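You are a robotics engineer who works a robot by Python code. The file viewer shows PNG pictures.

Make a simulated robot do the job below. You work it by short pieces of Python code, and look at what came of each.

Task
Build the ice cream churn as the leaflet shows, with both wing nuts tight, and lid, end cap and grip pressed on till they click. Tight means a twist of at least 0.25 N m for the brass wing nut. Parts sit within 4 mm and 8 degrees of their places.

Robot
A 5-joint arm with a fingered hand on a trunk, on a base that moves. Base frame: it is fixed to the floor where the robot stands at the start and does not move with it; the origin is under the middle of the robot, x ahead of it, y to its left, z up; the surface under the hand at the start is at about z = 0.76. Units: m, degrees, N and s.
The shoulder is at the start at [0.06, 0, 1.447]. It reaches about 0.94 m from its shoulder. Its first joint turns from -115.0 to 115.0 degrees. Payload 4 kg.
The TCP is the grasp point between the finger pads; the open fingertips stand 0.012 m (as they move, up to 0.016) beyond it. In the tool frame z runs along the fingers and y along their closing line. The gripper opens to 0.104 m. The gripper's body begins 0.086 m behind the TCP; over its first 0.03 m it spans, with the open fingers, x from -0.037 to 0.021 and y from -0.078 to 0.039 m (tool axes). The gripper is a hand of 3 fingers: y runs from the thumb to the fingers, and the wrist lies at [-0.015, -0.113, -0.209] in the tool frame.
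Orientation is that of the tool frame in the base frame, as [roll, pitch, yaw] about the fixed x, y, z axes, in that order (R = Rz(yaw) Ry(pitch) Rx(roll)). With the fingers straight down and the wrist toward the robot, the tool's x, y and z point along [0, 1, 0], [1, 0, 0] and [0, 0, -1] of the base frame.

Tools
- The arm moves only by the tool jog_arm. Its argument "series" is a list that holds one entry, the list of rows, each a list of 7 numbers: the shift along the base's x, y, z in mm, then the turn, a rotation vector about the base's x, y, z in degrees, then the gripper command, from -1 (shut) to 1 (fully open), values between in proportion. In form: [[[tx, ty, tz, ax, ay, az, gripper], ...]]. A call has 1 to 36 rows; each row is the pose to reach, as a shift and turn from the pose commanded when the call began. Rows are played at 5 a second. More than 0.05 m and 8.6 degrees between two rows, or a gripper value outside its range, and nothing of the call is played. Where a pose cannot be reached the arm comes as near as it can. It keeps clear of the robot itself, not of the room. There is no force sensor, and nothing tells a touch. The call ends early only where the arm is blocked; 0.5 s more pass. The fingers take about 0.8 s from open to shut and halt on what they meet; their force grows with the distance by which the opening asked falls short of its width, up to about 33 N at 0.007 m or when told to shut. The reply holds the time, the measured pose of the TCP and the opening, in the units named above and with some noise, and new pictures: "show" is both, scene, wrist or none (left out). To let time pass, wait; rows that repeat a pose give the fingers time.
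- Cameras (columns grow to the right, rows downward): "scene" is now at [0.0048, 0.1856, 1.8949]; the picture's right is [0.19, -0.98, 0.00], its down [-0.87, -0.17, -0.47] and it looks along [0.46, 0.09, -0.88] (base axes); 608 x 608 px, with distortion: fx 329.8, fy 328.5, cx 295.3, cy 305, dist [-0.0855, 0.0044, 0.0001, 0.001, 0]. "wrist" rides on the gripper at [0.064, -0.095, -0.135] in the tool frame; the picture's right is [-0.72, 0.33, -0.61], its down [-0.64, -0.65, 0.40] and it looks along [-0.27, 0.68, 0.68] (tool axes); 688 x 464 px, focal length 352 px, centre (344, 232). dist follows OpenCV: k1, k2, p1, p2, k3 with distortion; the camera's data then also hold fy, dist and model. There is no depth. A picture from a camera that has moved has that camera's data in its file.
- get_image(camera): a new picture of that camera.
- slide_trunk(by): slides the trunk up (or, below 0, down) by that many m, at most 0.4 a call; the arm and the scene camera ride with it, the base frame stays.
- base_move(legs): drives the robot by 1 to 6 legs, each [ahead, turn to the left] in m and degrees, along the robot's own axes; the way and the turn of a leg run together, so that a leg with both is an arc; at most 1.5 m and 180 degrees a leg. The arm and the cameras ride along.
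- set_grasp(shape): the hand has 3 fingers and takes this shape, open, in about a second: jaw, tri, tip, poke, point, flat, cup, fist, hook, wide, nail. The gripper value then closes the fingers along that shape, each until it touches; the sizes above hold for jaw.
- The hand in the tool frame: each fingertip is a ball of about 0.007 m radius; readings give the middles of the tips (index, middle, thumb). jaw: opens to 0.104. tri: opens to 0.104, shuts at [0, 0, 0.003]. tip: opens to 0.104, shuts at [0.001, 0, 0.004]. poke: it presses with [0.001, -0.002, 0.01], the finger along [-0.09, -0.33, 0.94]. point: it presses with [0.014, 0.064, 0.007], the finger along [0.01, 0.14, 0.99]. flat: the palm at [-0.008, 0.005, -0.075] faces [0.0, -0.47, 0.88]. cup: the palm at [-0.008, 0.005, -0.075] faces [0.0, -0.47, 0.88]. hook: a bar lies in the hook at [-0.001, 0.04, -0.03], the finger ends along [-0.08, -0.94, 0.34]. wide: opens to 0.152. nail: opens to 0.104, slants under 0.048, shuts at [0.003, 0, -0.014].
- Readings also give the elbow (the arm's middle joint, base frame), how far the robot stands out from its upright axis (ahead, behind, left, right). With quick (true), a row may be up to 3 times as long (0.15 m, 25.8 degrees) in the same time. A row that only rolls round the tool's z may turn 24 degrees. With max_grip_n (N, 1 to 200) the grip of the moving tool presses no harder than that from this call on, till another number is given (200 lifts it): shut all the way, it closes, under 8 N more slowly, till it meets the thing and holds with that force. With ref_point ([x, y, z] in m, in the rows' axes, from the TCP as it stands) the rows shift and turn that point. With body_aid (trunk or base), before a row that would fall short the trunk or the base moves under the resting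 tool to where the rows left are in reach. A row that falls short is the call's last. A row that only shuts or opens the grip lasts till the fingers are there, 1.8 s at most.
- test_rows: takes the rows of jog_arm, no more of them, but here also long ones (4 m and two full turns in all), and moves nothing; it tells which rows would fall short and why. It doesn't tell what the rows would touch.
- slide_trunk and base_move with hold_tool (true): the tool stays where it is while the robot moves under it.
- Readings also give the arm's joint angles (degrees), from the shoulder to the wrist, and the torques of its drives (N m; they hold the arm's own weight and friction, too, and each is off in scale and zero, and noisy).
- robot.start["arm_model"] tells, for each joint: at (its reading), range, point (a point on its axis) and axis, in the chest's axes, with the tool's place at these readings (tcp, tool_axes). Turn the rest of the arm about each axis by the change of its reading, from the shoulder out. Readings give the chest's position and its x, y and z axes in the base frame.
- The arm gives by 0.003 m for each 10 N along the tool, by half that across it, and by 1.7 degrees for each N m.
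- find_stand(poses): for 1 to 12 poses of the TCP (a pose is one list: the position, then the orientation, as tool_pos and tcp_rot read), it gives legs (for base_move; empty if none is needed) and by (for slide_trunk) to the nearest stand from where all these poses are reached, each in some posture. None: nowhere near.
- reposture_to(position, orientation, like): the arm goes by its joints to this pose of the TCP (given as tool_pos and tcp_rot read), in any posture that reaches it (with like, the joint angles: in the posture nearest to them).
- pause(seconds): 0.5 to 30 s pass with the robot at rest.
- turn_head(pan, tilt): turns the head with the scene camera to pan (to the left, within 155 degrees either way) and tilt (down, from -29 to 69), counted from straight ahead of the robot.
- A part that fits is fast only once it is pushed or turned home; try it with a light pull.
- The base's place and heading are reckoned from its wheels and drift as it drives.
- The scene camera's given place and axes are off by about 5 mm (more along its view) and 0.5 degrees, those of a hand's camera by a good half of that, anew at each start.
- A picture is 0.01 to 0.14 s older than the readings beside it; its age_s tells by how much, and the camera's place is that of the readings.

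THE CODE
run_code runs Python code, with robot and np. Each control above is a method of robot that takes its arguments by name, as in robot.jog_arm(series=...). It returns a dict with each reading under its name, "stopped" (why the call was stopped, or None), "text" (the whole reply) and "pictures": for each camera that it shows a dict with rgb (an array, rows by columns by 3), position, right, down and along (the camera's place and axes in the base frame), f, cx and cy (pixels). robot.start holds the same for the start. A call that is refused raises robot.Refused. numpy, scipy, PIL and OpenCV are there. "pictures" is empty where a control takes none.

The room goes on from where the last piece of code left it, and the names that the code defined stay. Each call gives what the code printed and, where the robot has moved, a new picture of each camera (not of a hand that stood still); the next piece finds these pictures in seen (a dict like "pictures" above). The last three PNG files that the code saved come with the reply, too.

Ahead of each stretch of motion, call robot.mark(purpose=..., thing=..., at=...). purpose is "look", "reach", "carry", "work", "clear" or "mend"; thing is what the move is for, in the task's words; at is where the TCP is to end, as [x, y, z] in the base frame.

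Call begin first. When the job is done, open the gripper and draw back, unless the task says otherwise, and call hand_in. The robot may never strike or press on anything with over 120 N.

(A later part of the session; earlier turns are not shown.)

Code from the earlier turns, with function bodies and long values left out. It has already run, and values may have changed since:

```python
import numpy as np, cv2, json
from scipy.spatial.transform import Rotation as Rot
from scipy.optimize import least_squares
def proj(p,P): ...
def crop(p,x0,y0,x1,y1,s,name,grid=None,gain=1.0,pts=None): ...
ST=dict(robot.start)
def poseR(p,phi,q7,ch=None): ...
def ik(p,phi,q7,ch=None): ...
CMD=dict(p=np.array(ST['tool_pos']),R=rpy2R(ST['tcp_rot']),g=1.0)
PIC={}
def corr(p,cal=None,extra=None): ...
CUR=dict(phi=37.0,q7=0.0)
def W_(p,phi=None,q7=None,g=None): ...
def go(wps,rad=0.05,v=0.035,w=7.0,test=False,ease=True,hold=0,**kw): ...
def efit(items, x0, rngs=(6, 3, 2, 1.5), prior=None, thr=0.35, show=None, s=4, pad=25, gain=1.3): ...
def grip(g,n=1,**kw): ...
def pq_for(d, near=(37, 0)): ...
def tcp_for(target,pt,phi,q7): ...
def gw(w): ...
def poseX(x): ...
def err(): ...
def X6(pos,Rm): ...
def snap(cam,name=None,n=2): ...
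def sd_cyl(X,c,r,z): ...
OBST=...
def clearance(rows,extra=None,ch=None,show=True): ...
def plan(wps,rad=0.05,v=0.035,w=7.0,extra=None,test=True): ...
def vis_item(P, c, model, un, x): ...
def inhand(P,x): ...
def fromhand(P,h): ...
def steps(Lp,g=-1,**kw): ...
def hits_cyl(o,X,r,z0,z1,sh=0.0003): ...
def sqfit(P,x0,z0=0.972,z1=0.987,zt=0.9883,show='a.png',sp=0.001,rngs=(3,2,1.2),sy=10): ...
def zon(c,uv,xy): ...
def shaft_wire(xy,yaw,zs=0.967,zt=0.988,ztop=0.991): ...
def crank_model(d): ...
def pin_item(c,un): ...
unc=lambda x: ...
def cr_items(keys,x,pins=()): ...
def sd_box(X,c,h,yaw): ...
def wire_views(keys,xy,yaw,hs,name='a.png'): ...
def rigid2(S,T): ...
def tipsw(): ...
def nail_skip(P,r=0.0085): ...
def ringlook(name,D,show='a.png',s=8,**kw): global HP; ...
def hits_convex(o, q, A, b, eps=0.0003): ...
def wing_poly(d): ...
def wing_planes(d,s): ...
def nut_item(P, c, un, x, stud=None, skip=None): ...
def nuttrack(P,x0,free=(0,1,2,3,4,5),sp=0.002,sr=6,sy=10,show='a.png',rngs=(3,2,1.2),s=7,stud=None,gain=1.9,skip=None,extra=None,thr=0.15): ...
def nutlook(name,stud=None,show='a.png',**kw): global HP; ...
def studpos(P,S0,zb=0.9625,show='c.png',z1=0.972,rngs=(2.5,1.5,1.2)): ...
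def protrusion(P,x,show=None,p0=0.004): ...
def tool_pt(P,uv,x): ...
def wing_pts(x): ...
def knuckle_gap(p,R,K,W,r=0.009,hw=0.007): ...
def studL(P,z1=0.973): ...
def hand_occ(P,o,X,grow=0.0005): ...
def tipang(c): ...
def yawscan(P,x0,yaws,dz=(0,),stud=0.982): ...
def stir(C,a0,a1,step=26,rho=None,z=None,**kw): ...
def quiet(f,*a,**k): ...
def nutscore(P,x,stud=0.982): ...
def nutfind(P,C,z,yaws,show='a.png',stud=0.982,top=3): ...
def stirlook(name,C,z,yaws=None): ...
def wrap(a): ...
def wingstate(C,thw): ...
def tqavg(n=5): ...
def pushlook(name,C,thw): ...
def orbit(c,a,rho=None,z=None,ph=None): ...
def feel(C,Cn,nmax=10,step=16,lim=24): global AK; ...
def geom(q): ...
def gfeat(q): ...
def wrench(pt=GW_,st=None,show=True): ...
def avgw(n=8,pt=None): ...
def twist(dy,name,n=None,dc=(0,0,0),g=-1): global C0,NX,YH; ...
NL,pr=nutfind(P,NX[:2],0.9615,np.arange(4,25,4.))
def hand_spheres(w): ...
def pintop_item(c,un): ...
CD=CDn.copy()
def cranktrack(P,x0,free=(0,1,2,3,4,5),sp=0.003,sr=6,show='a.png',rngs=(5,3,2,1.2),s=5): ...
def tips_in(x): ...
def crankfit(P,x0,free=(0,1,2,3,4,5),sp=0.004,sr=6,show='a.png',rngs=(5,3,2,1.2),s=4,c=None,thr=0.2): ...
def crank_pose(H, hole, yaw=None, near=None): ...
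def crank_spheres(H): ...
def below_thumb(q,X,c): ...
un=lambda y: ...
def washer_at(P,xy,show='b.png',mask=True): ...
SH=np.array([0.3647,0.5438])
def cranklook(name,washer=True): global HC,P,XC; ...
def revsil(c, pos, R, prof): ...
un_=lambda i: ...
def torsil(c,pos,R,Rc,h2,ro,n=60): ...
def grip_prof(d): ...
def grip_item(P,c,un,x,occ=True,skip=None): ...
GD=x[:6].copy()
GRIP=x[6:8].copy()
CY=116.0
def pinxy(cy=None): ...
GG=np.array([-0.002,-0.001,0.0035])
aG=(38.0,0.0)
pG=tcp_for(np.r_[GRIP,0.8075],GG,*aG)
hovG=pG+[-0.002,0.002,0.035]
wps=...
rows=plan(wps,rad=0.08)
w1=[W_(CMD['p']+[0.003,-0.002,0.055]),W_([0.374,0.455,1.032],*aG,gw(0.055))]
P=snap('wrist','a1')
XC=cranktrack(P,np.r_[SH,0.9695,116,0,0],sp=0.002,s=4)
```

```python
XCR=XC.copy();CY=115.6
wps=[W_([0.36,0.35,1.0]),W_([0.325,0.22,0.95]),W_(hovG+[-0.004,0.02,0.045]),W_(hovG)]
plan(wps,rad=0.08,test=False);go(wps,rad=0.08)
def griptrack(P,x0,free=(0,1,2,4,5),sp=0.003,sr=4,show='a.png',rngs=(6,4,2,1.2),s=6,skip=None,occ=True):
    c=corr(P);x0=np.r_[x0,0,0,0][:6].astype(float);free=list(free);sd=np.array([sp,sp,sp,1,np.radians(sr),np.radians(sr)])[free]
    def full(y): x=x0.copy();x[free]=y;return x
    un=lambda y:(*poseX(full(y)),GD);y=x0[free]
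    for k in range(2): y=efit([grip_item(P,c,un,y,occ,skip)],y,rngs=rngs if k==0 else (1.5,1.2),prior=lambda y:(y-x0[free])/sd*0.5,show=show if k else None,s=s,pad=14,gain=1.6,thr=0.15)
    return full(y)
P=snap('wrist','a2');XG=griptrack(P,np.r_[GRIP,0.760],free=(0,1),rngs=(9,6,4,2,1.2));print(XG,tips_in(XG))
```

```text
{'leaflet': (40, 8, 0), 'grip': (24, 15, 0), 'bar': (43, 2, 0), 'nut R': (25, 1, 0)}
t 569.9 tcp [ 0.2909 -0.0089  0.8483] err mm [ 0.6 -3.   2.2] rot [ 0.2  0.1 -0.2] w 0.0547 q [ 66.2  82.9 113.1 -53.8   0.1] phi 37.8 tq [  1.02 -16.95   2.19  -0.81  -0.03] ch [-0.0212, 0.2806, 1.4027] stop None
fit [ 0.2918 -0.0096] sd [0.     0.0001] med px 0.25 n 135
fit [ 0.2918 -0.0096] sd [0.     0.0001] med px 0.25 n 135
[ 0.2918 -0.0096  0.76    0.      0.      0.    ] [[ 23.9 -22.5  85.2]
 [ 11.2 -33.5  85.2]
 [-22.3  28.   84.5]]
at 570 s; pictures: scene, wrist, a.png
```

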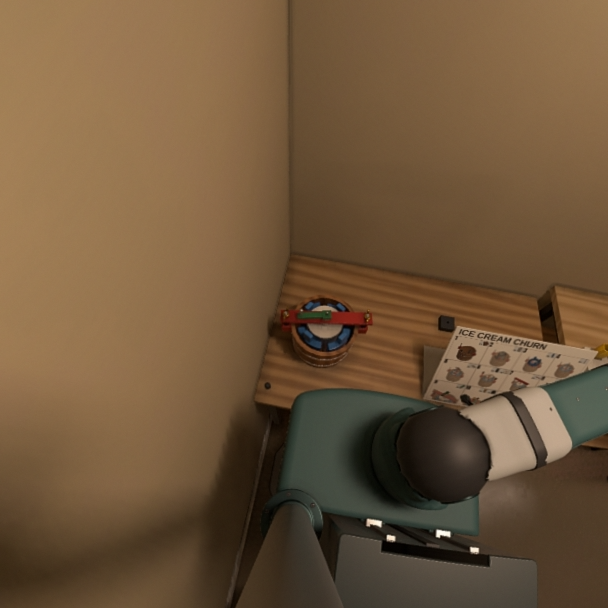

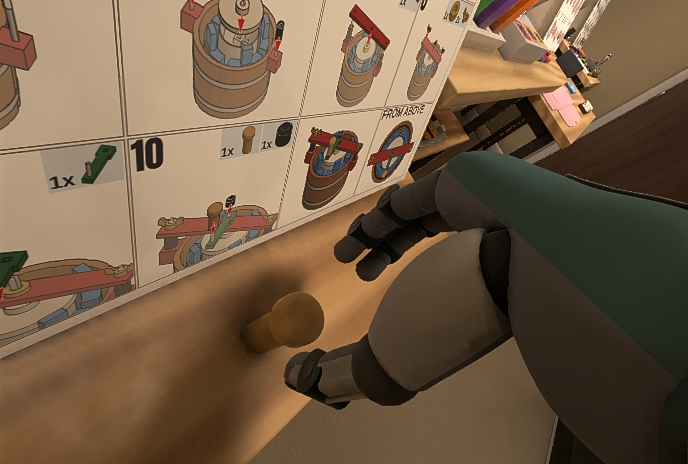

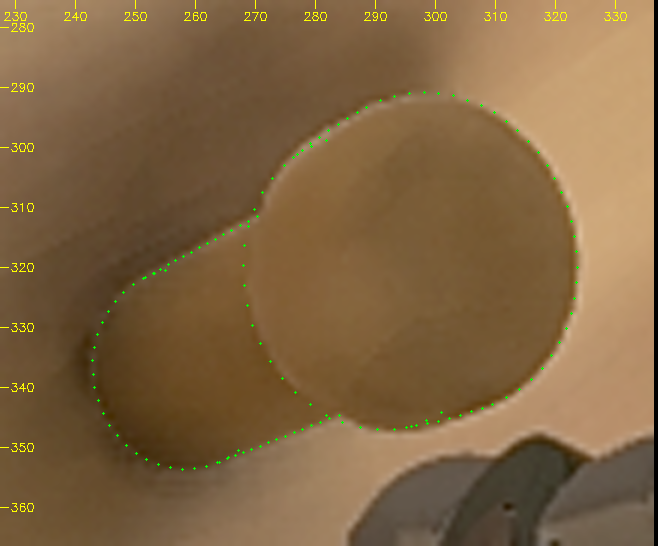

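```python
GRIP=XG[:2].copy();pG=tcp_for(np.r_[GRIP,0.8075],GG,*aG)+[-0.0003,0.0015,-0.0012]
go([W_(pG+[0,0,0.015]),W_(pG,None,None,gw(0.046))],rad=0.01,v=0.015)
P=snap('wrist','a3');XG=griptrack(P,XG,free=(0,1),rngs=(5,3,2,1.2));h=inhand(P,XG);print(XG,tips_in(XG),'knob in tool',np.round(h[0]+h[1][:,2]*0.0475,4))
crop(P,100,0,480,250,3,'b.png',gain=1.3);
```

```text
t 571.2 tcp [ 0.2943 -0.0104  0.8124] err mm [ 0.7 -2.8  2.6] rot [ 0.1 -0.1 -0.3] w 0.0456 q [ 65.9  88.8 106.5 -53.2   0.2] phi 37.9 tq [  0.39 -15.92   1.52  -0.82  -0.03] ch [-0.0212, 0.2806, 1.4027] stop None
fit [ 0.2921 -0.0089] sd [0.     0.0001] med px 0.21 n 126
fit [ 0.2921 -0.0089] sd [0.     0.0001] med px 0.21 n 126
[ 0.2921 -0.0089  0.76    0.      0.      0.    ] [[ 24.6 -20.2  49.1]
 [ 11.3 -31.1  49.2]
 [-15.5  21.1  49. ]] knob in tool [-0.0009 -0.0024  0.0043]
at 571 s; pictures: scene, wrist, a.png, b.png
```

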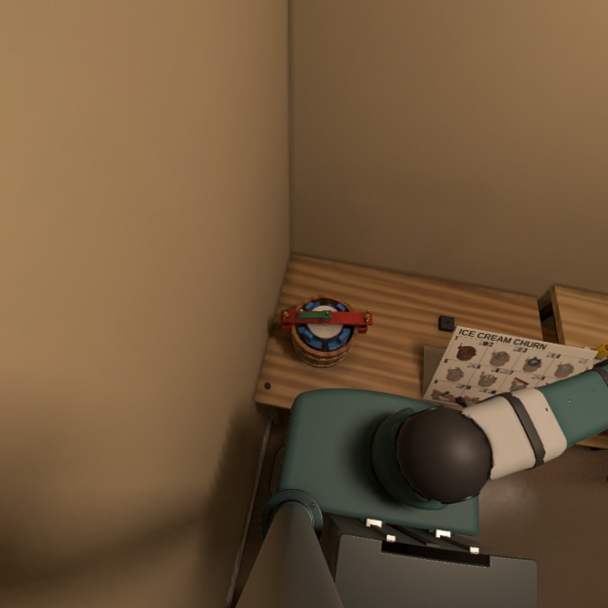

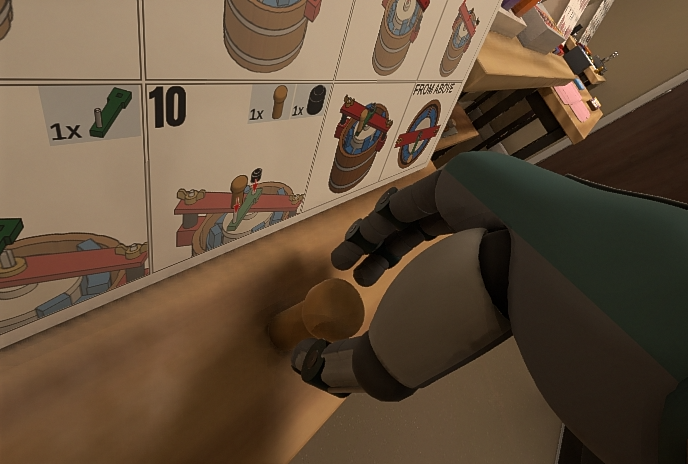

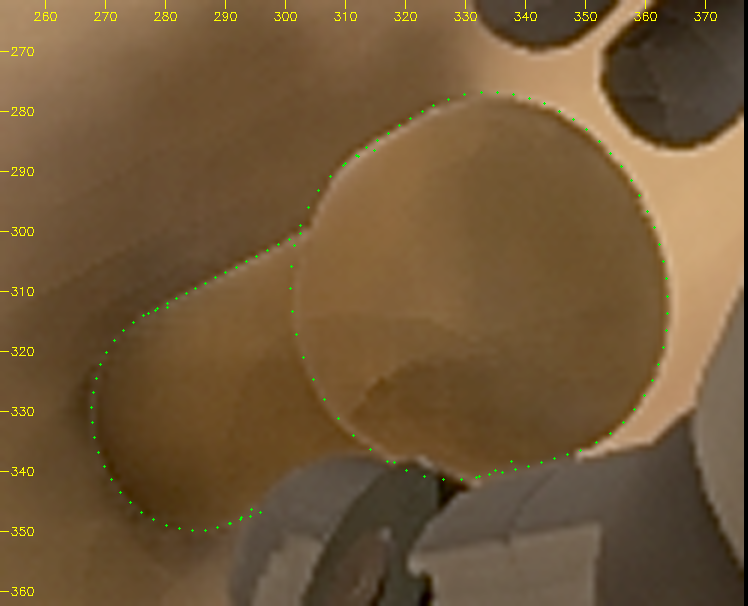

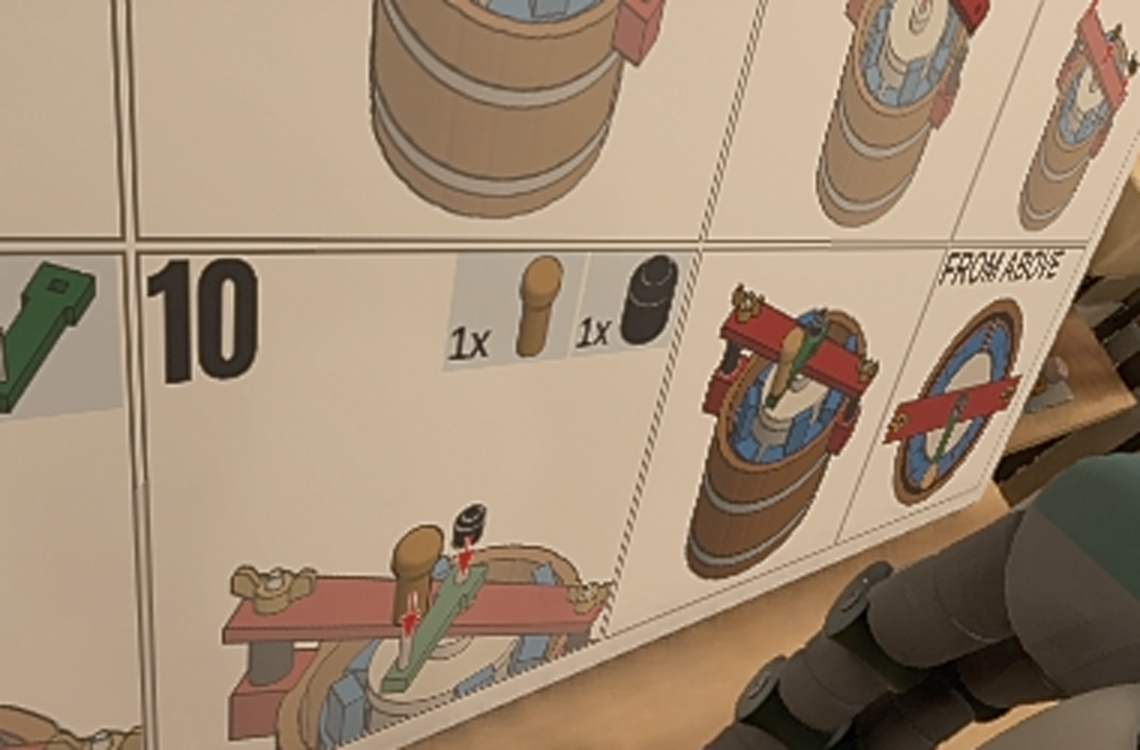

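```python
p0=CMD['p']+[0,0.0003,-0.0012]
steps([p0],g=gw(0.038),quiet=True);grip(-1,max_grip_n=12);print(ST['fingertips'])
robot.mark(purpose='carry',thing='grip',at=[float(pinxy()[0]),float(pinxy()[1]),1.03])
steps([p0+[0,0,0.004],p0+[0,0,0.012],p0+[0,0,0.022],p0+[0,0,0.03]]);print(ST['fingertips'])
P=snap('wrist','a4');XG=griptrack(P,fromhand(P,h),rngs=(6,4,2,1.2));HG=inhand(P,XG);print(XG,np.degrees(XG[4:]),tips_in(XG),'knob in tool',np.round(HG[0]+HG[1][:,2]*0.0475,4))
```

```text
t 573.0 tcp [ 0.2938 -0.0102  0.8114] err mm [ 0.1 -2.9  2.8] rot [ 0.1 -0.1 -0.4] w 0.0216 q [ 66.   89.  106.3 -53.2   0.2] phi 37.9 tq [  0.31 -15.88   1.65  -0.74   0.  ] ch [-0.0212, 0.2806, 1.4027] stop None
[[0.0061, 0.0172, 0.0035], [-0.0113, 0.0178, 0.0039], [0.0002, -0.0203, 0.0035]]
t 574.3 tcp [ 0.294  -0.0101  0.8398] err mm [ 0.4 -2.8  1.1] rot [ 0.2 -0.  -0.4] w 0.0233 q [ 66.   84.2 111.4 -53.4   0.1] phi 37.8 tq [  0.35 -16.16   0.91  -0.67   0.01] ch [-0.0212, 0.2806, 1.4027] stop None
[[0.006, 0.0186, 0.0038], [-0.0113, 0.0184, 0.0038], [0.0002, -0.0203, 0.0035]]
fit [ 0.2918 -0.0084  0.7915  0.     -0.0033] sd [0.0001 0.0003 0.0004 0.0048 0.0023] med px 0.18 n 110
fit [ 0.2918 -0.008   0.7922 -0.0035 -0.0057] sd [0.0001 0.0002 0.0004 0.0045 0.002 ] med px 0.12 n 104
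[ 0.2918 -0.008   0.7922 -0.0188 -0.0035 -0.0057] [-0.201  -0.3263] [[ 18.7 -13.3  43.9]
 [  4.9 -23.8  43.9]
 [ -9.7  13.9  43.9]] knob in tool [-0.0005 -0.0032 -0.0003]
at 574 s; pictures: scene, wrist, a.png
```

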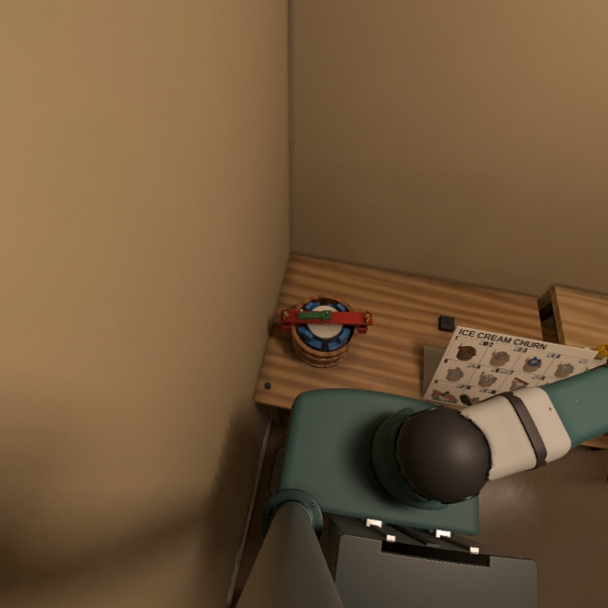

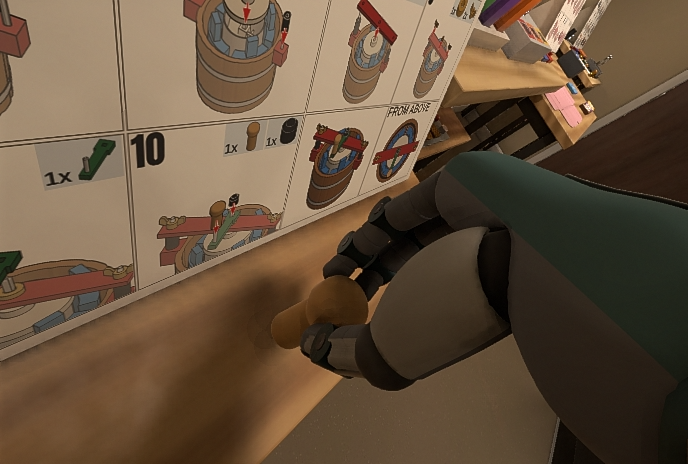

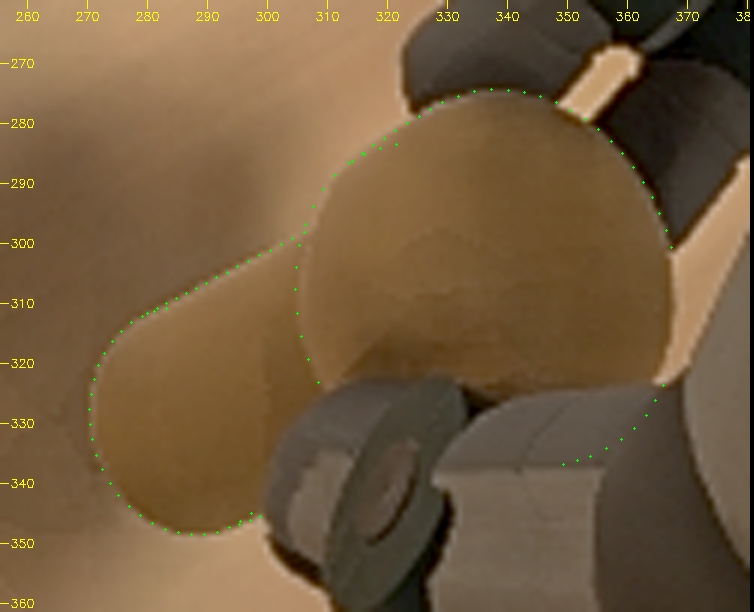

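```python
keys=['a2','a3'];x0=np.r_[GD,0.2918,-0.0096,0.2921,-0.0089];x=x0.copy()
un_=lambda i:(lambda x:(np.r_[x[6+2*i:8+2*i],0.760],np.eye(3),x[:6]))
for it in range(3):
    items=[grip_item(PIC[k],corr(PIC[k]),un_(i),x) for i,k in enumerate(keys)]
    x=efit(items,x,rngs=(2,1.2),prior=lambda x:(x-x0)/np.r_[0.001,0.001,0.001,0.001,0.001,0.0005,[0.002]*4]*0.5,show='b.png' if it==2 else None,s=5,pad=8,gain=1.4,thr=0.15)
GD=x[:6].copy()
thumbskip=lambda q,X,c:proj(c,X)[:,1]>np.interp(proj(c,X)[:,0],[296,300,304,312,330,365,372],[400,338,327,320,320,321,315])
for fr,z in [((0,1,2,4,5),0.7884),((0,1,4,5),0.7884)]:
    XG=griptrack(P,np.r_[0.2935,-0.0105,z],free=fr,rngs=(4,2,1.2),skip=thumbskip,occ=False);HG=inhand(P,XG);print(XG,np.degrees(XG[4:]),np.hypot(*tips_in(XG)[:,:2].T),'knob in tool',np.round(HG[0]+HG[1][:,2]*0.0475,4),'foot',HG[0])
```

```text
fit [ 0.0111  0.0416  0.0147  0.015   0.0562  0.004   0.2919 -0.0098  0.292  -0.0092] sd [0.     0.0003 0.0001 0.0001 0.0006 0.001  0.     0.0001 0.     0.0001] med px 0.14 n 267
fit [ 0.0111  0.0418  0.0149  0.015   0.0562  0.0039  0.2919 -0.0099  0.292  -0.0093] sd [0.     0.0003 0.0001 0.0001 0.0006 0.001  0.     0.0001 0.     0.0001] med px 0.15 n 266
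fit [ 0.0111  0.0419  0.0149  0.015   0.0561  0.0039  0.2919 -0.0099  0.292  -0.0093] sd [0.     0.0003 0.0001 0.0001 0.0006 0.001  0.     0.0001 0.     0.0001] med px 0.14 n 266
fit [ 0.2918 -0.0101  0.7889  0.0315  0.005 ] sd [0.0001 0.0003 0.0005 0.0056 0.0026] med px 0.16 n 102
fit [ 0.2918 -0.0101  0.7888  0.0341  0.0054] sd [0.0001 0.0003 0.0005 0.0068 0.0028] med px 0.15 n 99
[ 0.2918 -0.0101  0.7888  0.      0.0341  0.0054] [1.9557 0.3105] [20.3953 20.3593 20.4788] knob in tool [-0.0024  0.0002  0.0032] foot [-0.0017 -0.002   0.0506]
fit [ 0.2918 -0.0103  0.0386  0.0067] sd [0.0001 0.0001 0.0041 0.0022] med px 0.15 n 101
fit [ 0.2918 -0.0103  0.0383  0.0066] sd [0.0001 0.0001 0.0041 0.0022] med px 0.15 n 99
[ 0.2918 -0.0103  0.7884  0.      0.0383  0.0066] [2.193 0.381] [20.2141 19.9685 20.8255] knob in tool [-0.0026  0.0006  0.0036] foot [-0.0018 -0.0018  0.051 ]
at 574 s; pictures: b.png, a.png
```

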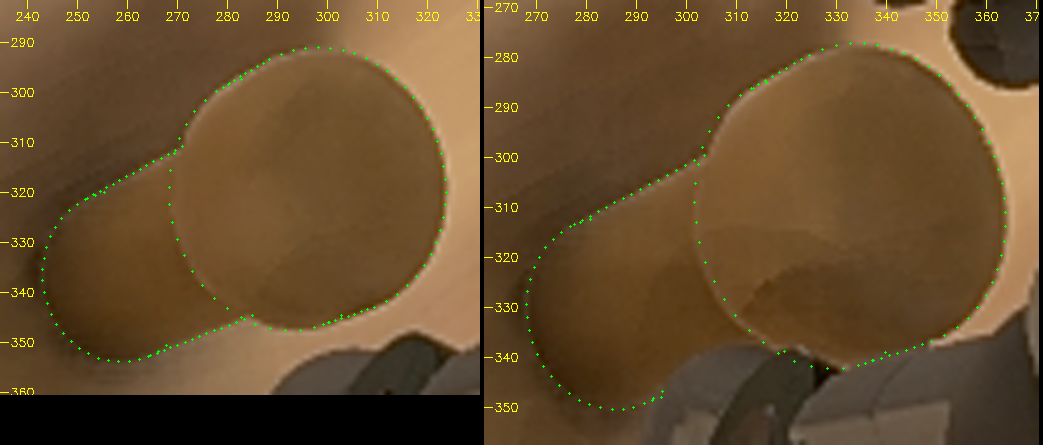

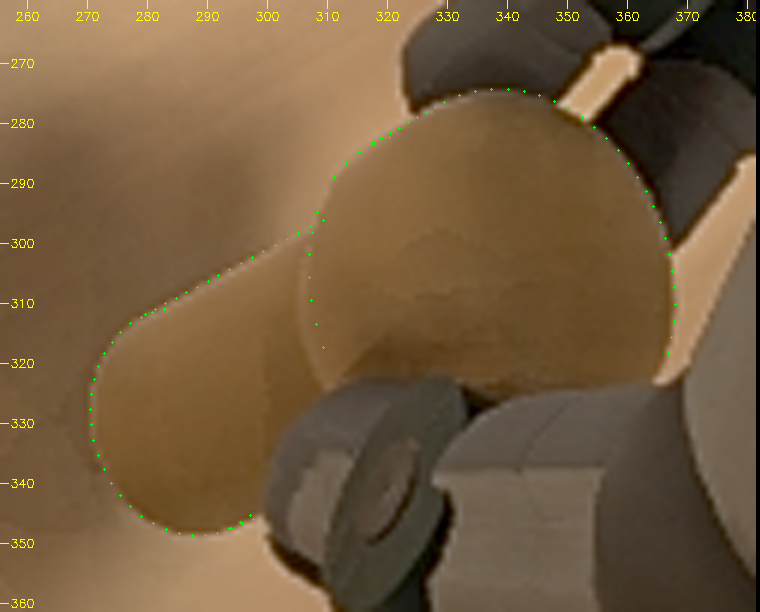

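```python
XG=griptrack(P,np.r_[0.2918,-0.0101,0.7888,0,0.034,0.005],rngs=(2,1.2),skip=thumbskip,occ=False,show=None);HG=inhand(P,XG)
pos,R=poseX(XCR);PINT=pos+R@[0.074,0,0.0447];PINA=R[:,2];print(PINT,PINA)
def axis_pose(H,pt,ax,near=None):
    # TCP, pitch and roll that put the held round part's origin at pt with its axis along ax
    a=np.array(near or (CUR['phi'],CUR['q7']),float)
    a=least_squares(lambda a:((poseR(tcp_for(pt,H[0],*a),*a)[0]@H[1])[:,2]-ax)*50,a).x;return tcp_for(pt,H[0],*a),a[0],a[1]
ph,a0,a1=axis_pose(HG,PINT+PINA*0.012,PINA);print(ph,a0,a1,ik(ph,a0,a1))
GS=np.array([[*(HG[0]+HG[1][:,2]*z),0.0125] for z in (0.008,0.02,0.035)])
OBST.pop('grip',None)
wps=[W_([0.288,0.03,0.90]),W_([0.312,0.22,0.965]),W_([0.35,0.42,1.035],a0,a1),W_([0.335,0.55,1.09]),W_(ph+[0,0,0.016]),W_(ph)]
rows=plan(wps,rad=0.07,extra=GS)
```

```text
fit [ 0.2918 -0.0102  0.7887  0.0349  0.0057] sd [0.0001 0.0003 0.0005 0.0069 0.0028] med px 0.14 n 100
fit [ 0.2918 -0.0101  0.7888  0.0346  0.0056] sd [0.0001 0.0003 0.0005 0.0068 0.0028] med px 0.14 n 100
[0.3309 0.6116 1.0116] [-0.0128  0.0359  0.9993]
[0.3279 0.6152 1.0742] 38.65658104055516 -4.407710489131808 [-32.2507  41.4989 134.6772 -34.8327  -4.4077]
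IK? [ 0.3249  0.2881  0.9888 38.2235 -1.5002 -1.    ] [ 18.0616  63.8192 147.2528 -69.2955  -1.5002]
Traceback (most recent call last):
  File "code353", line 11, in <module>
    rows=plan(wps,rad=0.07,extra=GS)
  File "code72", line 39, in plan
    path,end=cpath(wps,rad);rows=retime(path,v,w);clearance(rows,extra)
             ~~~~~^^^^^^^^^
  File "code12", line 24, in cpath
    if not okq(q,0.2): print('IK?',d,q);raise RuntimeError('ik')
                                        ^^^^^^^^^^^^^^^^^^^^^^^^
RuntimeError: ik
at 574 s; pictures: none, as the robot has not moved
```

```python
wps=[W_([0.288,0.03,0.89]),W_([0.325,0.22,0.95],36,None),W_([0.365,0.41,1.045],35,a1),W_([0.34,0.55,1.092],a0,a1),W_(ph+[0,0,0.016]),W_(ph)]
rows=plan(wps,rad=0.07,extra=GS)
b=clearance(rows[:-3],extra=GS,show=False)
if min(v[0] for v in b.values())>0.012:
    go(wps,rad=0.07)
    def griplook(name,show='a.png'):
        global P,XG,HG
        P=snap('wrist',name);XG=quiet(griptrack,P,fromhand(P,HG),sp=0.002,rngs=(4,2,1.2),skip=thumbskip,occ=False,show=show);h=inhand(P,XG)
        print('grip foot',np.round(XG[:3],4),'tilt',np.round(np.degrees(XG[4:]),1),'slip foot',np.round((h[0]-HG[0])*1e3,1),'knob in tool',np.round((h[0]+h[1][:,2]*0.0475)*1e3,1),'tips r',np.round(np.hypot(*tips_in(XG)[:,:2].T),1),'z',tips_in(XG)[:,2]);HG=h;wrench(HG[0])
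    griplook('a5')
```

```text
{'table': (34, 0, 29), 'leaflet': (44, 6, 29), 'shaft': (40, 17, 29), 'bar': (43, 14, 29), 'washer': (58, 17, 29), 'nut R': (28, 14, 29), 'nut L': (42, 21, 29), 'pin': (4, 21, 29), 'crank': (38, 21, 29)}
22 rows; every row is in reach
t 579.2 tcp [0.3278 0.6139 1.0755] err mm [-0.1 -1.2  1.3] rot [-0.   0.  -0.3] w 0.0224 q [-32.   41.1 135.1 -34.8  -4.4] phi 38.6 tq [ -0.39 -14.35  -0.57  -0.87   0.05] ch [-0.0212, 0.2808, 1.4027] stop None
grip foot [0.3301 0.6103 1.0271] tilt [-1.8 -3.5] slip foot [-0.5 -0.6 -2.4] knob in tool [-1.3 -2.   0.8] tips r [20.4 23.  18.2] z [44.6 44.7 44.8]
force on thing (chest axes) [-1.4  0.8  1.8] clockwise twist -0.08 +- 0.07 dtq [-0.69 -0.19  0.39 -0.08  0.04]
at 579 s; pictures: scene, wrist, a.png
```

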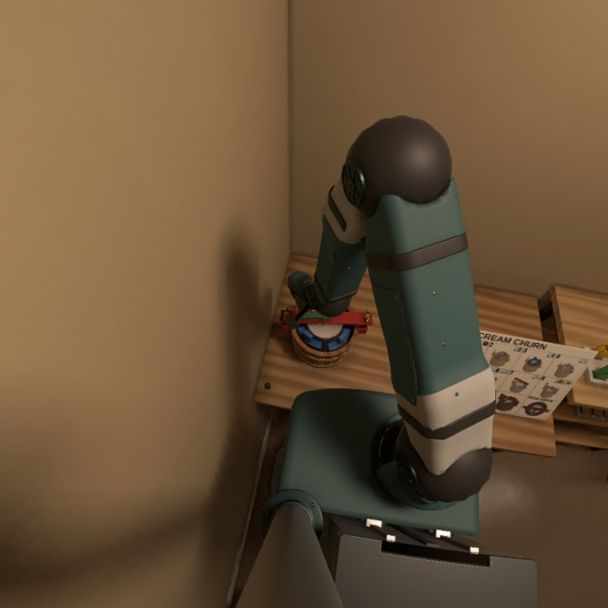

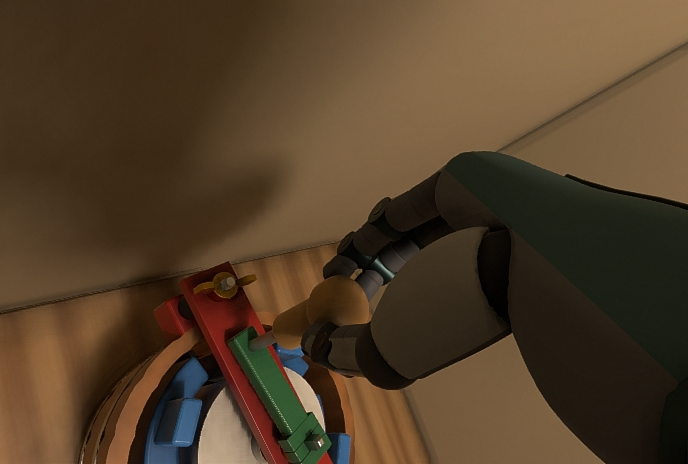

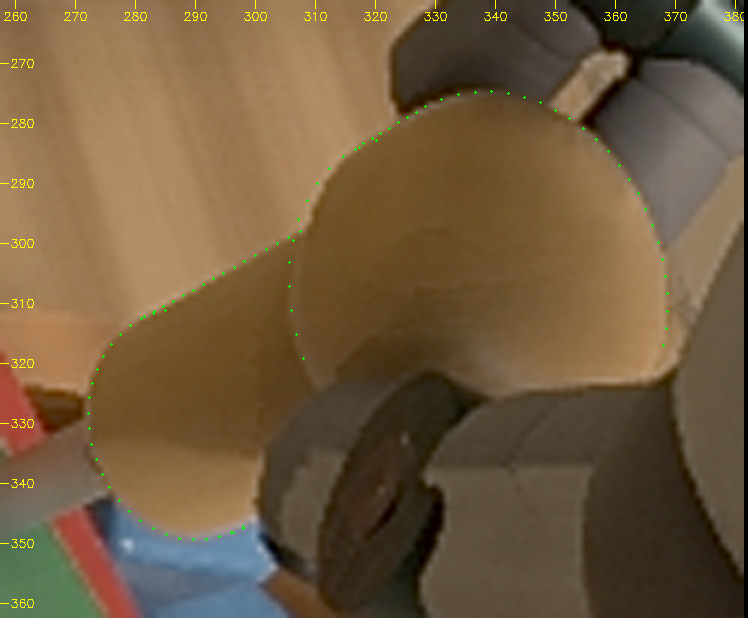

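```python
def griphand(P,H0,show='a.png',rngs=(3,2,1.2),ky=0.0002,skip=None):
    c=corr(P);x0=fromhand(P,H0);free=[0,1,2,4,5]
    def full(y): x=x0.copy();x[free]=y;return x
    un=lambda y:(*poseX(full(y)),GD);y=x0[free]
    def prior(y):
        h=inhand(P,full(y));a=h[1][:,2];k=h[0]+a*(0.0035-h[0][2])/a[2];return np.r_[(k[1]-ky)/0.0001,(y-x0[free])/[0.004,0.004,0.004,0.1,0.1]]*0.5
    for k in range(2): y=efit([grip_item(P,c,un,y,False,skip or thumbskip)],y,rngs=rngs if k==0 else (1.5,1.2),prior=prior,show=show if k else None,s=6,pad=14,gain=1.6,thr=0.15)
    return full(y)
def crankvis(P,x0,XG,show='b.png',free=(0,1,2,3,4,5),sp=0.001):
    c=corr(P);x0=np.array(x0,float);free=list(free);sd=np.array([sp,sp,sp/2,3,0.03,0.03])[free];gp,gR=poseX(XG);og=gR.T@(c['position']-gp)
    def full(y): x=x0.copy();x[free]=y;return x
    un=lambda y:(*poseX(full(y)),CD);y=x0[free]
    for k in range(2):
        its=[]
        for it in (vis_item(P,c,crank_model,un,y),pin_item(c,un)):
            X=it[1](y)[0];ok=~hits_cyl(og,(X-gp)@gR,0.0122,-0.001,0.056);its.append((c,lambda y,it=it,ok=ok:tuple(a[ok] for a in it[1](y))))
        y=efit(its,y,rngs=(4,2,1.2) if k==0 else (1.5,1.2),prior=lambda y:(y-x0[free])/sd*0.5,show=show if k else None,s=6,pad=14,gain=1.8,thr=0.2)
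    return full(y)
def pinrel():
    pos,R=poseX(XCR);pt=pos+R@[0.074,0,0.0447];d=XG[:3]-pt;hh=d@R[:,2];print('crank',np.round(XCR[:4],4),np.round(np.degrees(XCR[4:]),1),'pin top',np.round(pt,4),'foot above pin top %.1f'%(hh*1e3),'off axis',np.round((d-hh*R[:,2])*1e3,1),'gap to arm %.1f'%((hh+0.0447-CD[3])*1e3),'axes differ',np.round(np.degrees(poseX(XG)[1][:,2]-R[:,2]),1)[:2]);return pt,R[:,2]
XG=griphand(P,HG);HG=inhand(P,XG);print(XG,np.degrees(XG[4:]),'knob',np.round((HG[0]+HG[1][:,2]*0.0475)*1e3,1),'foot',np.round(HG[0]*1e3,1),np.hypot(*tips_in(XG)[:,:2].T))
XCR=crankvis(P,XCR,XG);PINT,PINA=pinrel()
```

```text
fit [ 0.3301  0.6102  1.0271 -0.031  -0.0611] sd [0.0004 0.0001 0.0006 0.0041 0.0074] med px 0.15 n 97
fit [ 0.3301  0.6103  1.0271 -0.0312 -0.0608] sd [0.0004 0.0001 0.0006 0.0041 0.0074] med px 0.15 n 97
[  0.3301   0.6103   1.0271 101.487   -0.0312  -0.0608] [-1.7896 -3.4813] knob [-1.3 -2.   0.8] foot [-2.2 -2.6 48.3] [20.4167 22.9262 18.2222]
fit [  0.3626   0.5423   0.9718 115.7002  -0.0398   0.0077] sd [0.0002 0.0001 0.0003 0.1544 0.0045 0.0066] med px 0.15 n 237
fit [  0.3627   0.5422   0.9718 115.6271  -0.0404   0.0057] sd [0.0002 0.0001 0.0003 0.1583 0.0046 0.0065] med px 0.15 n 235
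crank [  0.3627   0.5422   0.9718 115.6271] [-2.3  0.3] pin top [0.3309 0.6107 1.0139] foot above pin top 13.2 off axis [-0.9 -1.   0. ] gap to arm 46.9 axes differ [-3.8 -0.5]
at 579 s; pictures: a.png, b.png
```

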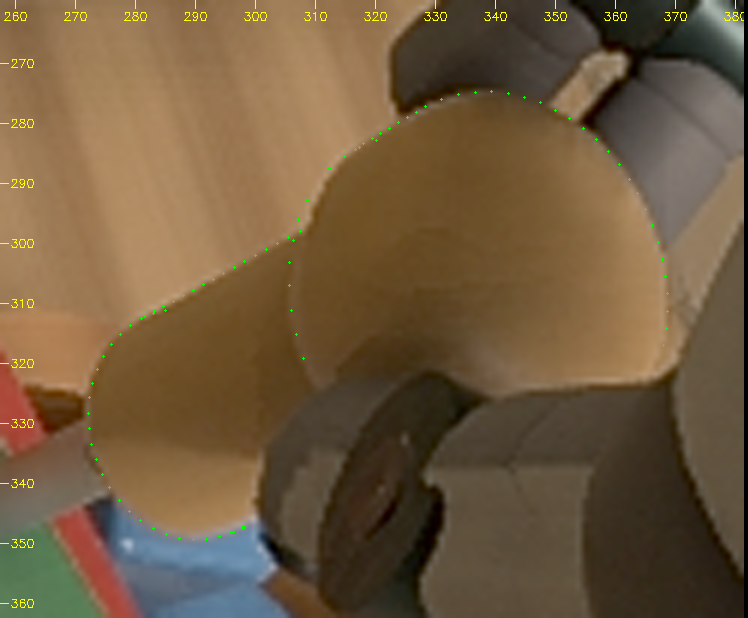

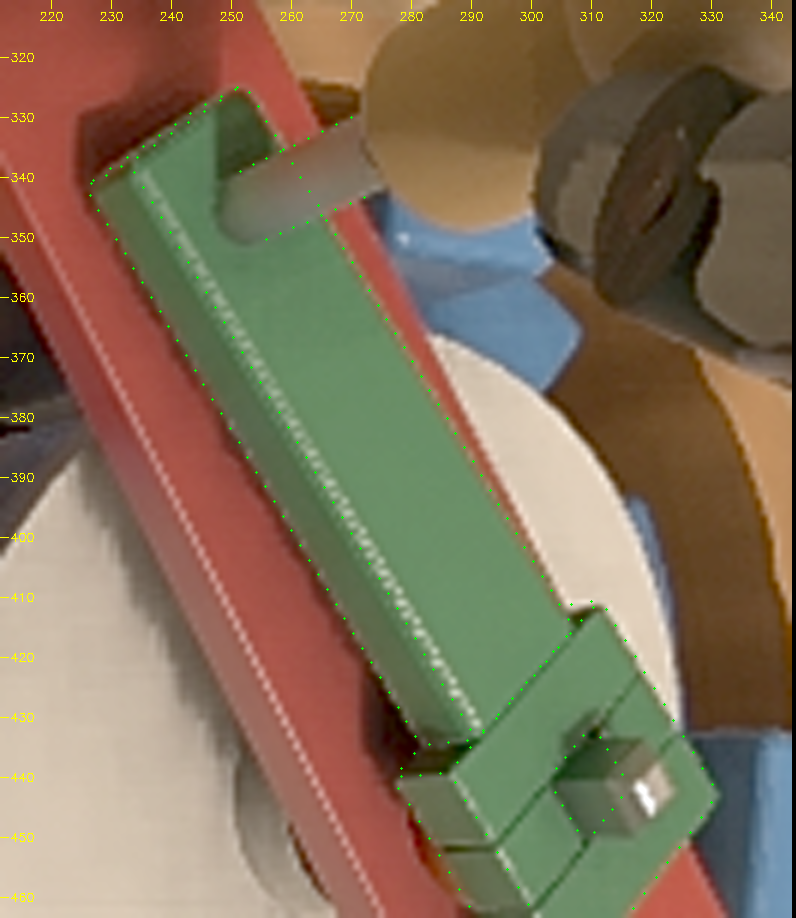

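```python
def griphand(P,H0,show='a.png',rngs=(3,2,1.2),ky=0.0002,skip=None):
    c=corr(P);a=H0[1][:,2];k=H0[0]+a*0.0475;y0=np.array([k[0],k[2],a[0],a[1]])
    def full(y):
        a=np.array([y[2],y[3],-np.sqrt(1-y[2]**2-y[3]**2)]);f=np.array([y[0],ky,y[1]])-a*0.0475;ax=P['tR']@a;pos=P['tp']+P['tR']@f
        R=Rot.align_vectors([ax],[[0,0,1]])[0].as_matrix();return pos,R
    un=lambda y:(*full(y),GD);y=y0.copy()
    for k in range(2): y=efit([grip_item(P,c,un,y,False,skip or thumbskip)],y,rngs=rngs if k==0 else (1.5,1.2),prior=lambda y:(y-y0)/[0.004,0.004,0.1,0.1]*0.5,show=show if k else None,s=6,pad=14,gain=1.6,thr=0.15)
    return X6(*full(y))
H4=inhand(PIC['a4'],np.r_[0.2918,-0.0101,0.7888,0,0.0346,0.0056])
XG=griphand(P,H4);HG=inhand(P,XG);print(XG,np.degrees(XG[4:]),'knob',np.round((HG[0]+HG[1][:,2]*0.0475)*1e3,1),'foot',np.round(HG[0]*1e3,1),np.hypot(*tips_in(XG)[:,:2].T),ST['fingertips'])
XCR[:3]=[0.3638,0.5432,0.9697];XCR=crankvis(P,XCR,XG,free=(0,1,3,4,5));PINT,PINA=pinrel()
print(quiet(nutfind,P,NL[:2],0.9615,np.arange(1,20,4.),show=None))
```

```text
fit [-0.0026  0.0031  0.0031  0.0425] sd [0.0001 0.0001 0.0027 0.0026] med px 0.10 n 99
fit [-0.0026  0.0031  0.0029  0.0427] sd [0.0001 0.0001 0.0027 0.0027] med px 0.10 n 97
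[ 0.3311  0.6104  1.0249 -0.     -0.0448 -0.0284] [-2.5652 -1.6294] knob [-2.6  0.2  3.1] foot [-2.7 -1.8 50.5] [18.8481 20.3924 20.5236] [[0.0059, 0.0171, 0.0042], [-0.0113, 0.0184, 0.0038], [0.0002, -0.0203, 0.0035]]
fit [  0.364    0.5418 115.1787  -0.0531  -0.0023] sd [0.0001 0.0001 0.1635 0.0049 0.0065] med px 0.15 n 235
fit [  0.3641   0.5417 115.0441  -0.057   -0.0048] sd [0.0001 0.0001 0.1638 0.005  0.0066] med px 0.17 n 235
crank [  0.3641   0.5417   0.9697 115.0441] [-3.3 -0.3] pin top [0.3326 0.6112 1.0104] foot above pin top 14.5 off axis [-1.4 -1.6  0.1] gap to arm 48.2 axes differ [-1.4 -0.7]
(array([0.3195, 0.6541, 0.9619, 9.0021, 0.    , 0.    ]), np.float64(0.008389380556265553))
at 579 s; pictures: a.png, b.png, c.png
```

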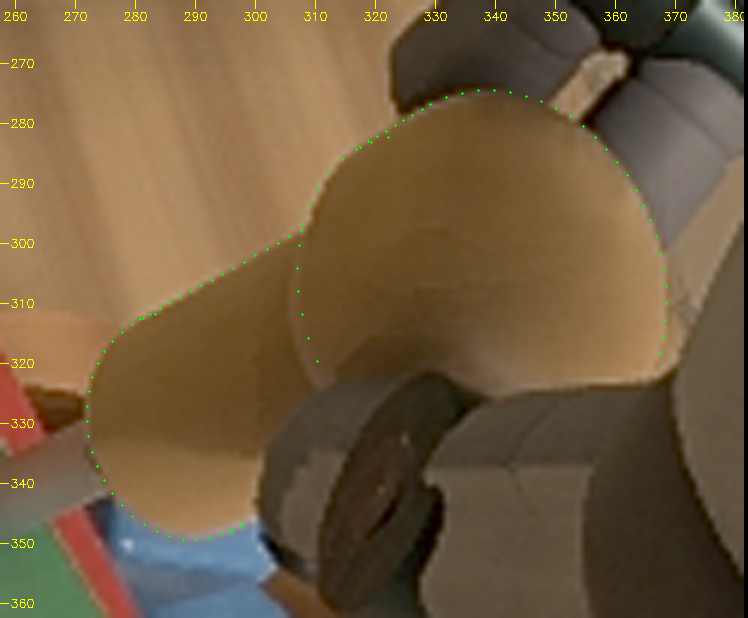

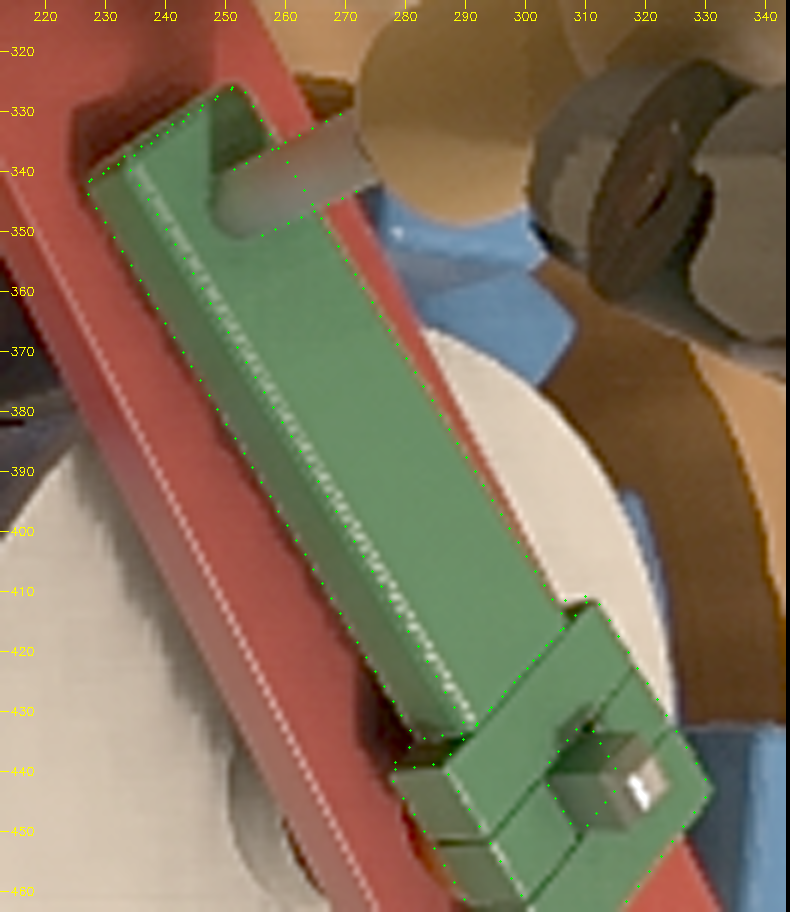

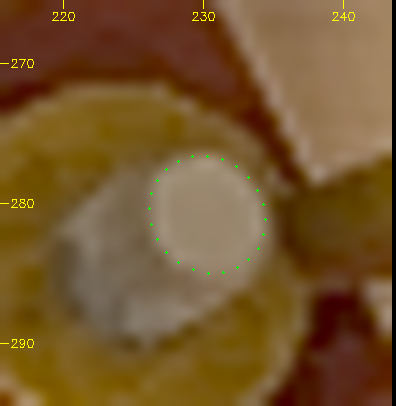

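```python
PINT=np.array([0.3322,0.6113,1.0116]);PINA=np.array([-0.015,0.035,1.0]);PINA/=np.linalg.norm(PINA)
e=err();p1,a0,a1=axis_pose(HG,PINT+PINA*0.003-e*[0.8,0.8,1],PINA);print(p1-CMD['p'],a0,a1,CUR)
go([W_(p1+PINA*0.004,a0,a1),W_(p1,a0,a1)],rad=0.003,v=0.005)
def griplook(name,cr=True):
    global P,XG,HG,XCR,PINT,PINA
    P=snap('wrist',name);XG=quiet(griphand,P,HG);HG=inhand(P,XG)
    print('grip foot',np.round(XG[:3],4),'tilt',np.round(np.degrees(XG[4:]),1),'knob',np.round((HG[0]+HG[1][:,2]*0.0475)*1e3,1),'foot',np.round(HG[0]*1e3,1),ST['fingertips']);wrench(HG[0])
    if cr: XCR=quiet(crankvis,P,XCR,XG,free=cr if isinstance(cr,tuple) else (0,1,3,5));return pinrel()
XCR[4]=np.radians(-2.2);griplook('a6')
```

```text
[ 0.0014  0.0005 -0.0105] 38.55978836762076 -2.919316850651775 {'phi': np.float64(38.65658104055516), 'q7': np.float64(-4.407710489131808)}
t 580.4 tcp [0.3289 0.6145 1.0652] err mm [-0.4 -1.2  1.5] rot [-0.2 -0.1  0.1] w 0.0224 q [-31.9  43.1 134.1 -35.7  -3.3] phi 38.5 tq [ -0.3  -15.15  -0.55  -0.85   0.06] ch [-0.0212, 0.281, 1.4027] stop None
grip foot [0.3315 0.6114 1.0146] tilt [-2.2 -1.1] knob [-2.6  0.2  3. ] foot [-2.8 -1.8 50.5] [[0.0059, 0.0171, 0.0042], [-0.0113, 0.0184, 0.0038], [0.0002, -0.0203, 0.0035]]
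force on thing (chest axes) [-1.7  0.4  3. ] clockwise twist -0.05 +- 0.07 dtq [-0.6  -0.74  0.28 -0.06  0.06]
crank [  0.3644   0.542    0.9697 115.5732] [-2.2 -0.1] pin top [0.3324 0.6104 1.0117] foot above pin top 2.9 off axis [-0.8  0.8 -0. ] gap to arm 36.6 axes differ [-0.9  0. ]
at 580 s; pictures: scene, wrist, a.png, b.png
```

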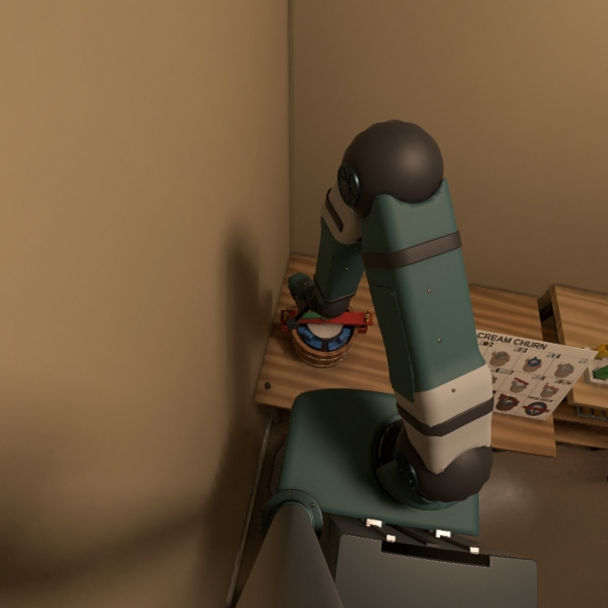

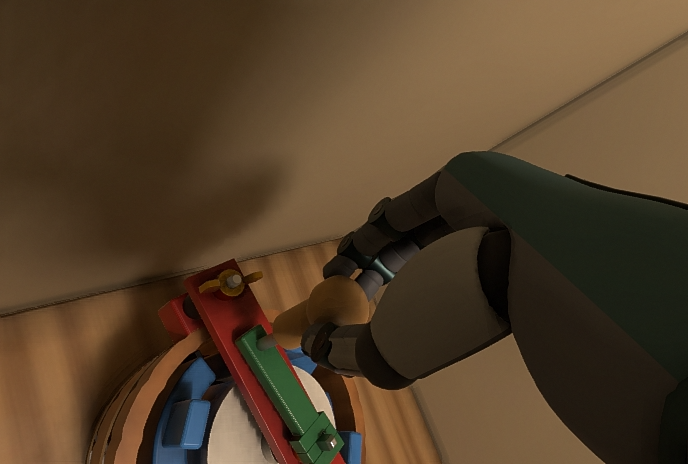

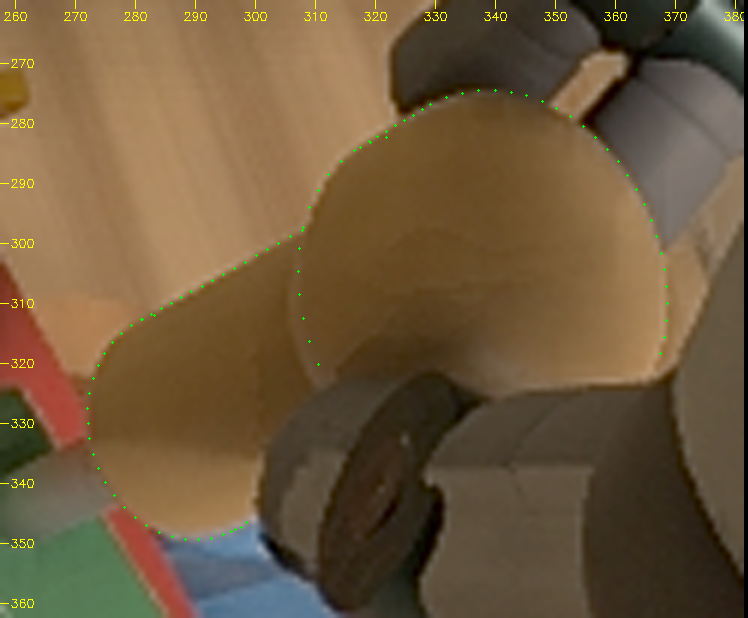

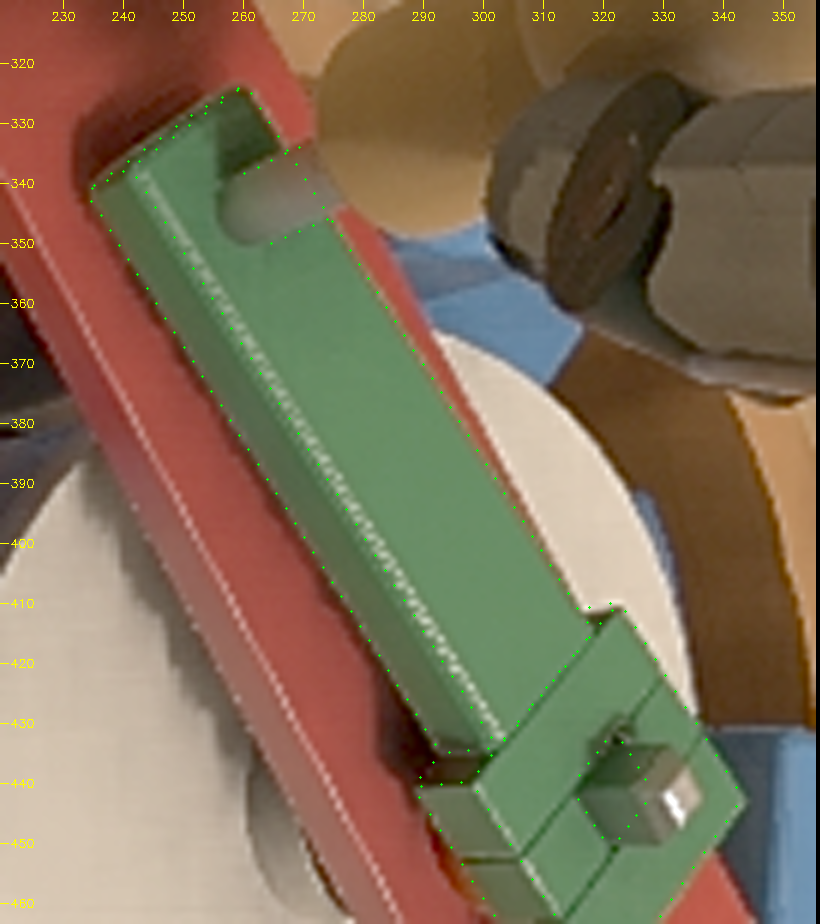

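```python
p0=CMD['p']+[0.0007,-0.0005,0]
steps([p0-PINA*0.001,p0-PINA*0.004,p0-PINA*0.008,p0-PINA*0.012]);griplook('a7')
```

```text
t 581.6 tcp [0.3298 0.6141 1.0531] err mm [-0.4 -0.6  1.4] rot [-0.1  0.  -0. ] w 0.0224 q [-31.7  45.4 133.2 -37.1  -3. ] phi 38.5 tq [  0.3  -15.27  -0.31  -0.8    0.01] ch [-0.0211, 0.2811, 1.4027] stop None
grip foot [0.3325 0.6109 1.0027] tilt [-2.  -0.6] knob [-2.6  0.2  3. ] foot [-2.5 -1.9 50.4] [[0.0059, 0.0171, 0.0042], [-0.0113, 0.0184, 0.0038], [0.0002, -0.0203, 0.0035]]
force on thing (chest axes) [-1.  -0.7  2.7] clockwise twist -0.01 +- 0.07 dtq [-0.   -0.61  0.35 -0.01 -0.  ]
crank [  0.3646   0.5419   0.9697 114.9102] [-2.2 -0.9] pin top [0.3327 0.6107 1.0113] foot above pin top -8.6 off axis [-0.3  0.5 -0. ] gap to arm 25.1 axes differ [ 0.3 -0.2]
at 582 s; pictures: scene, wrist, a.png, b.png
```

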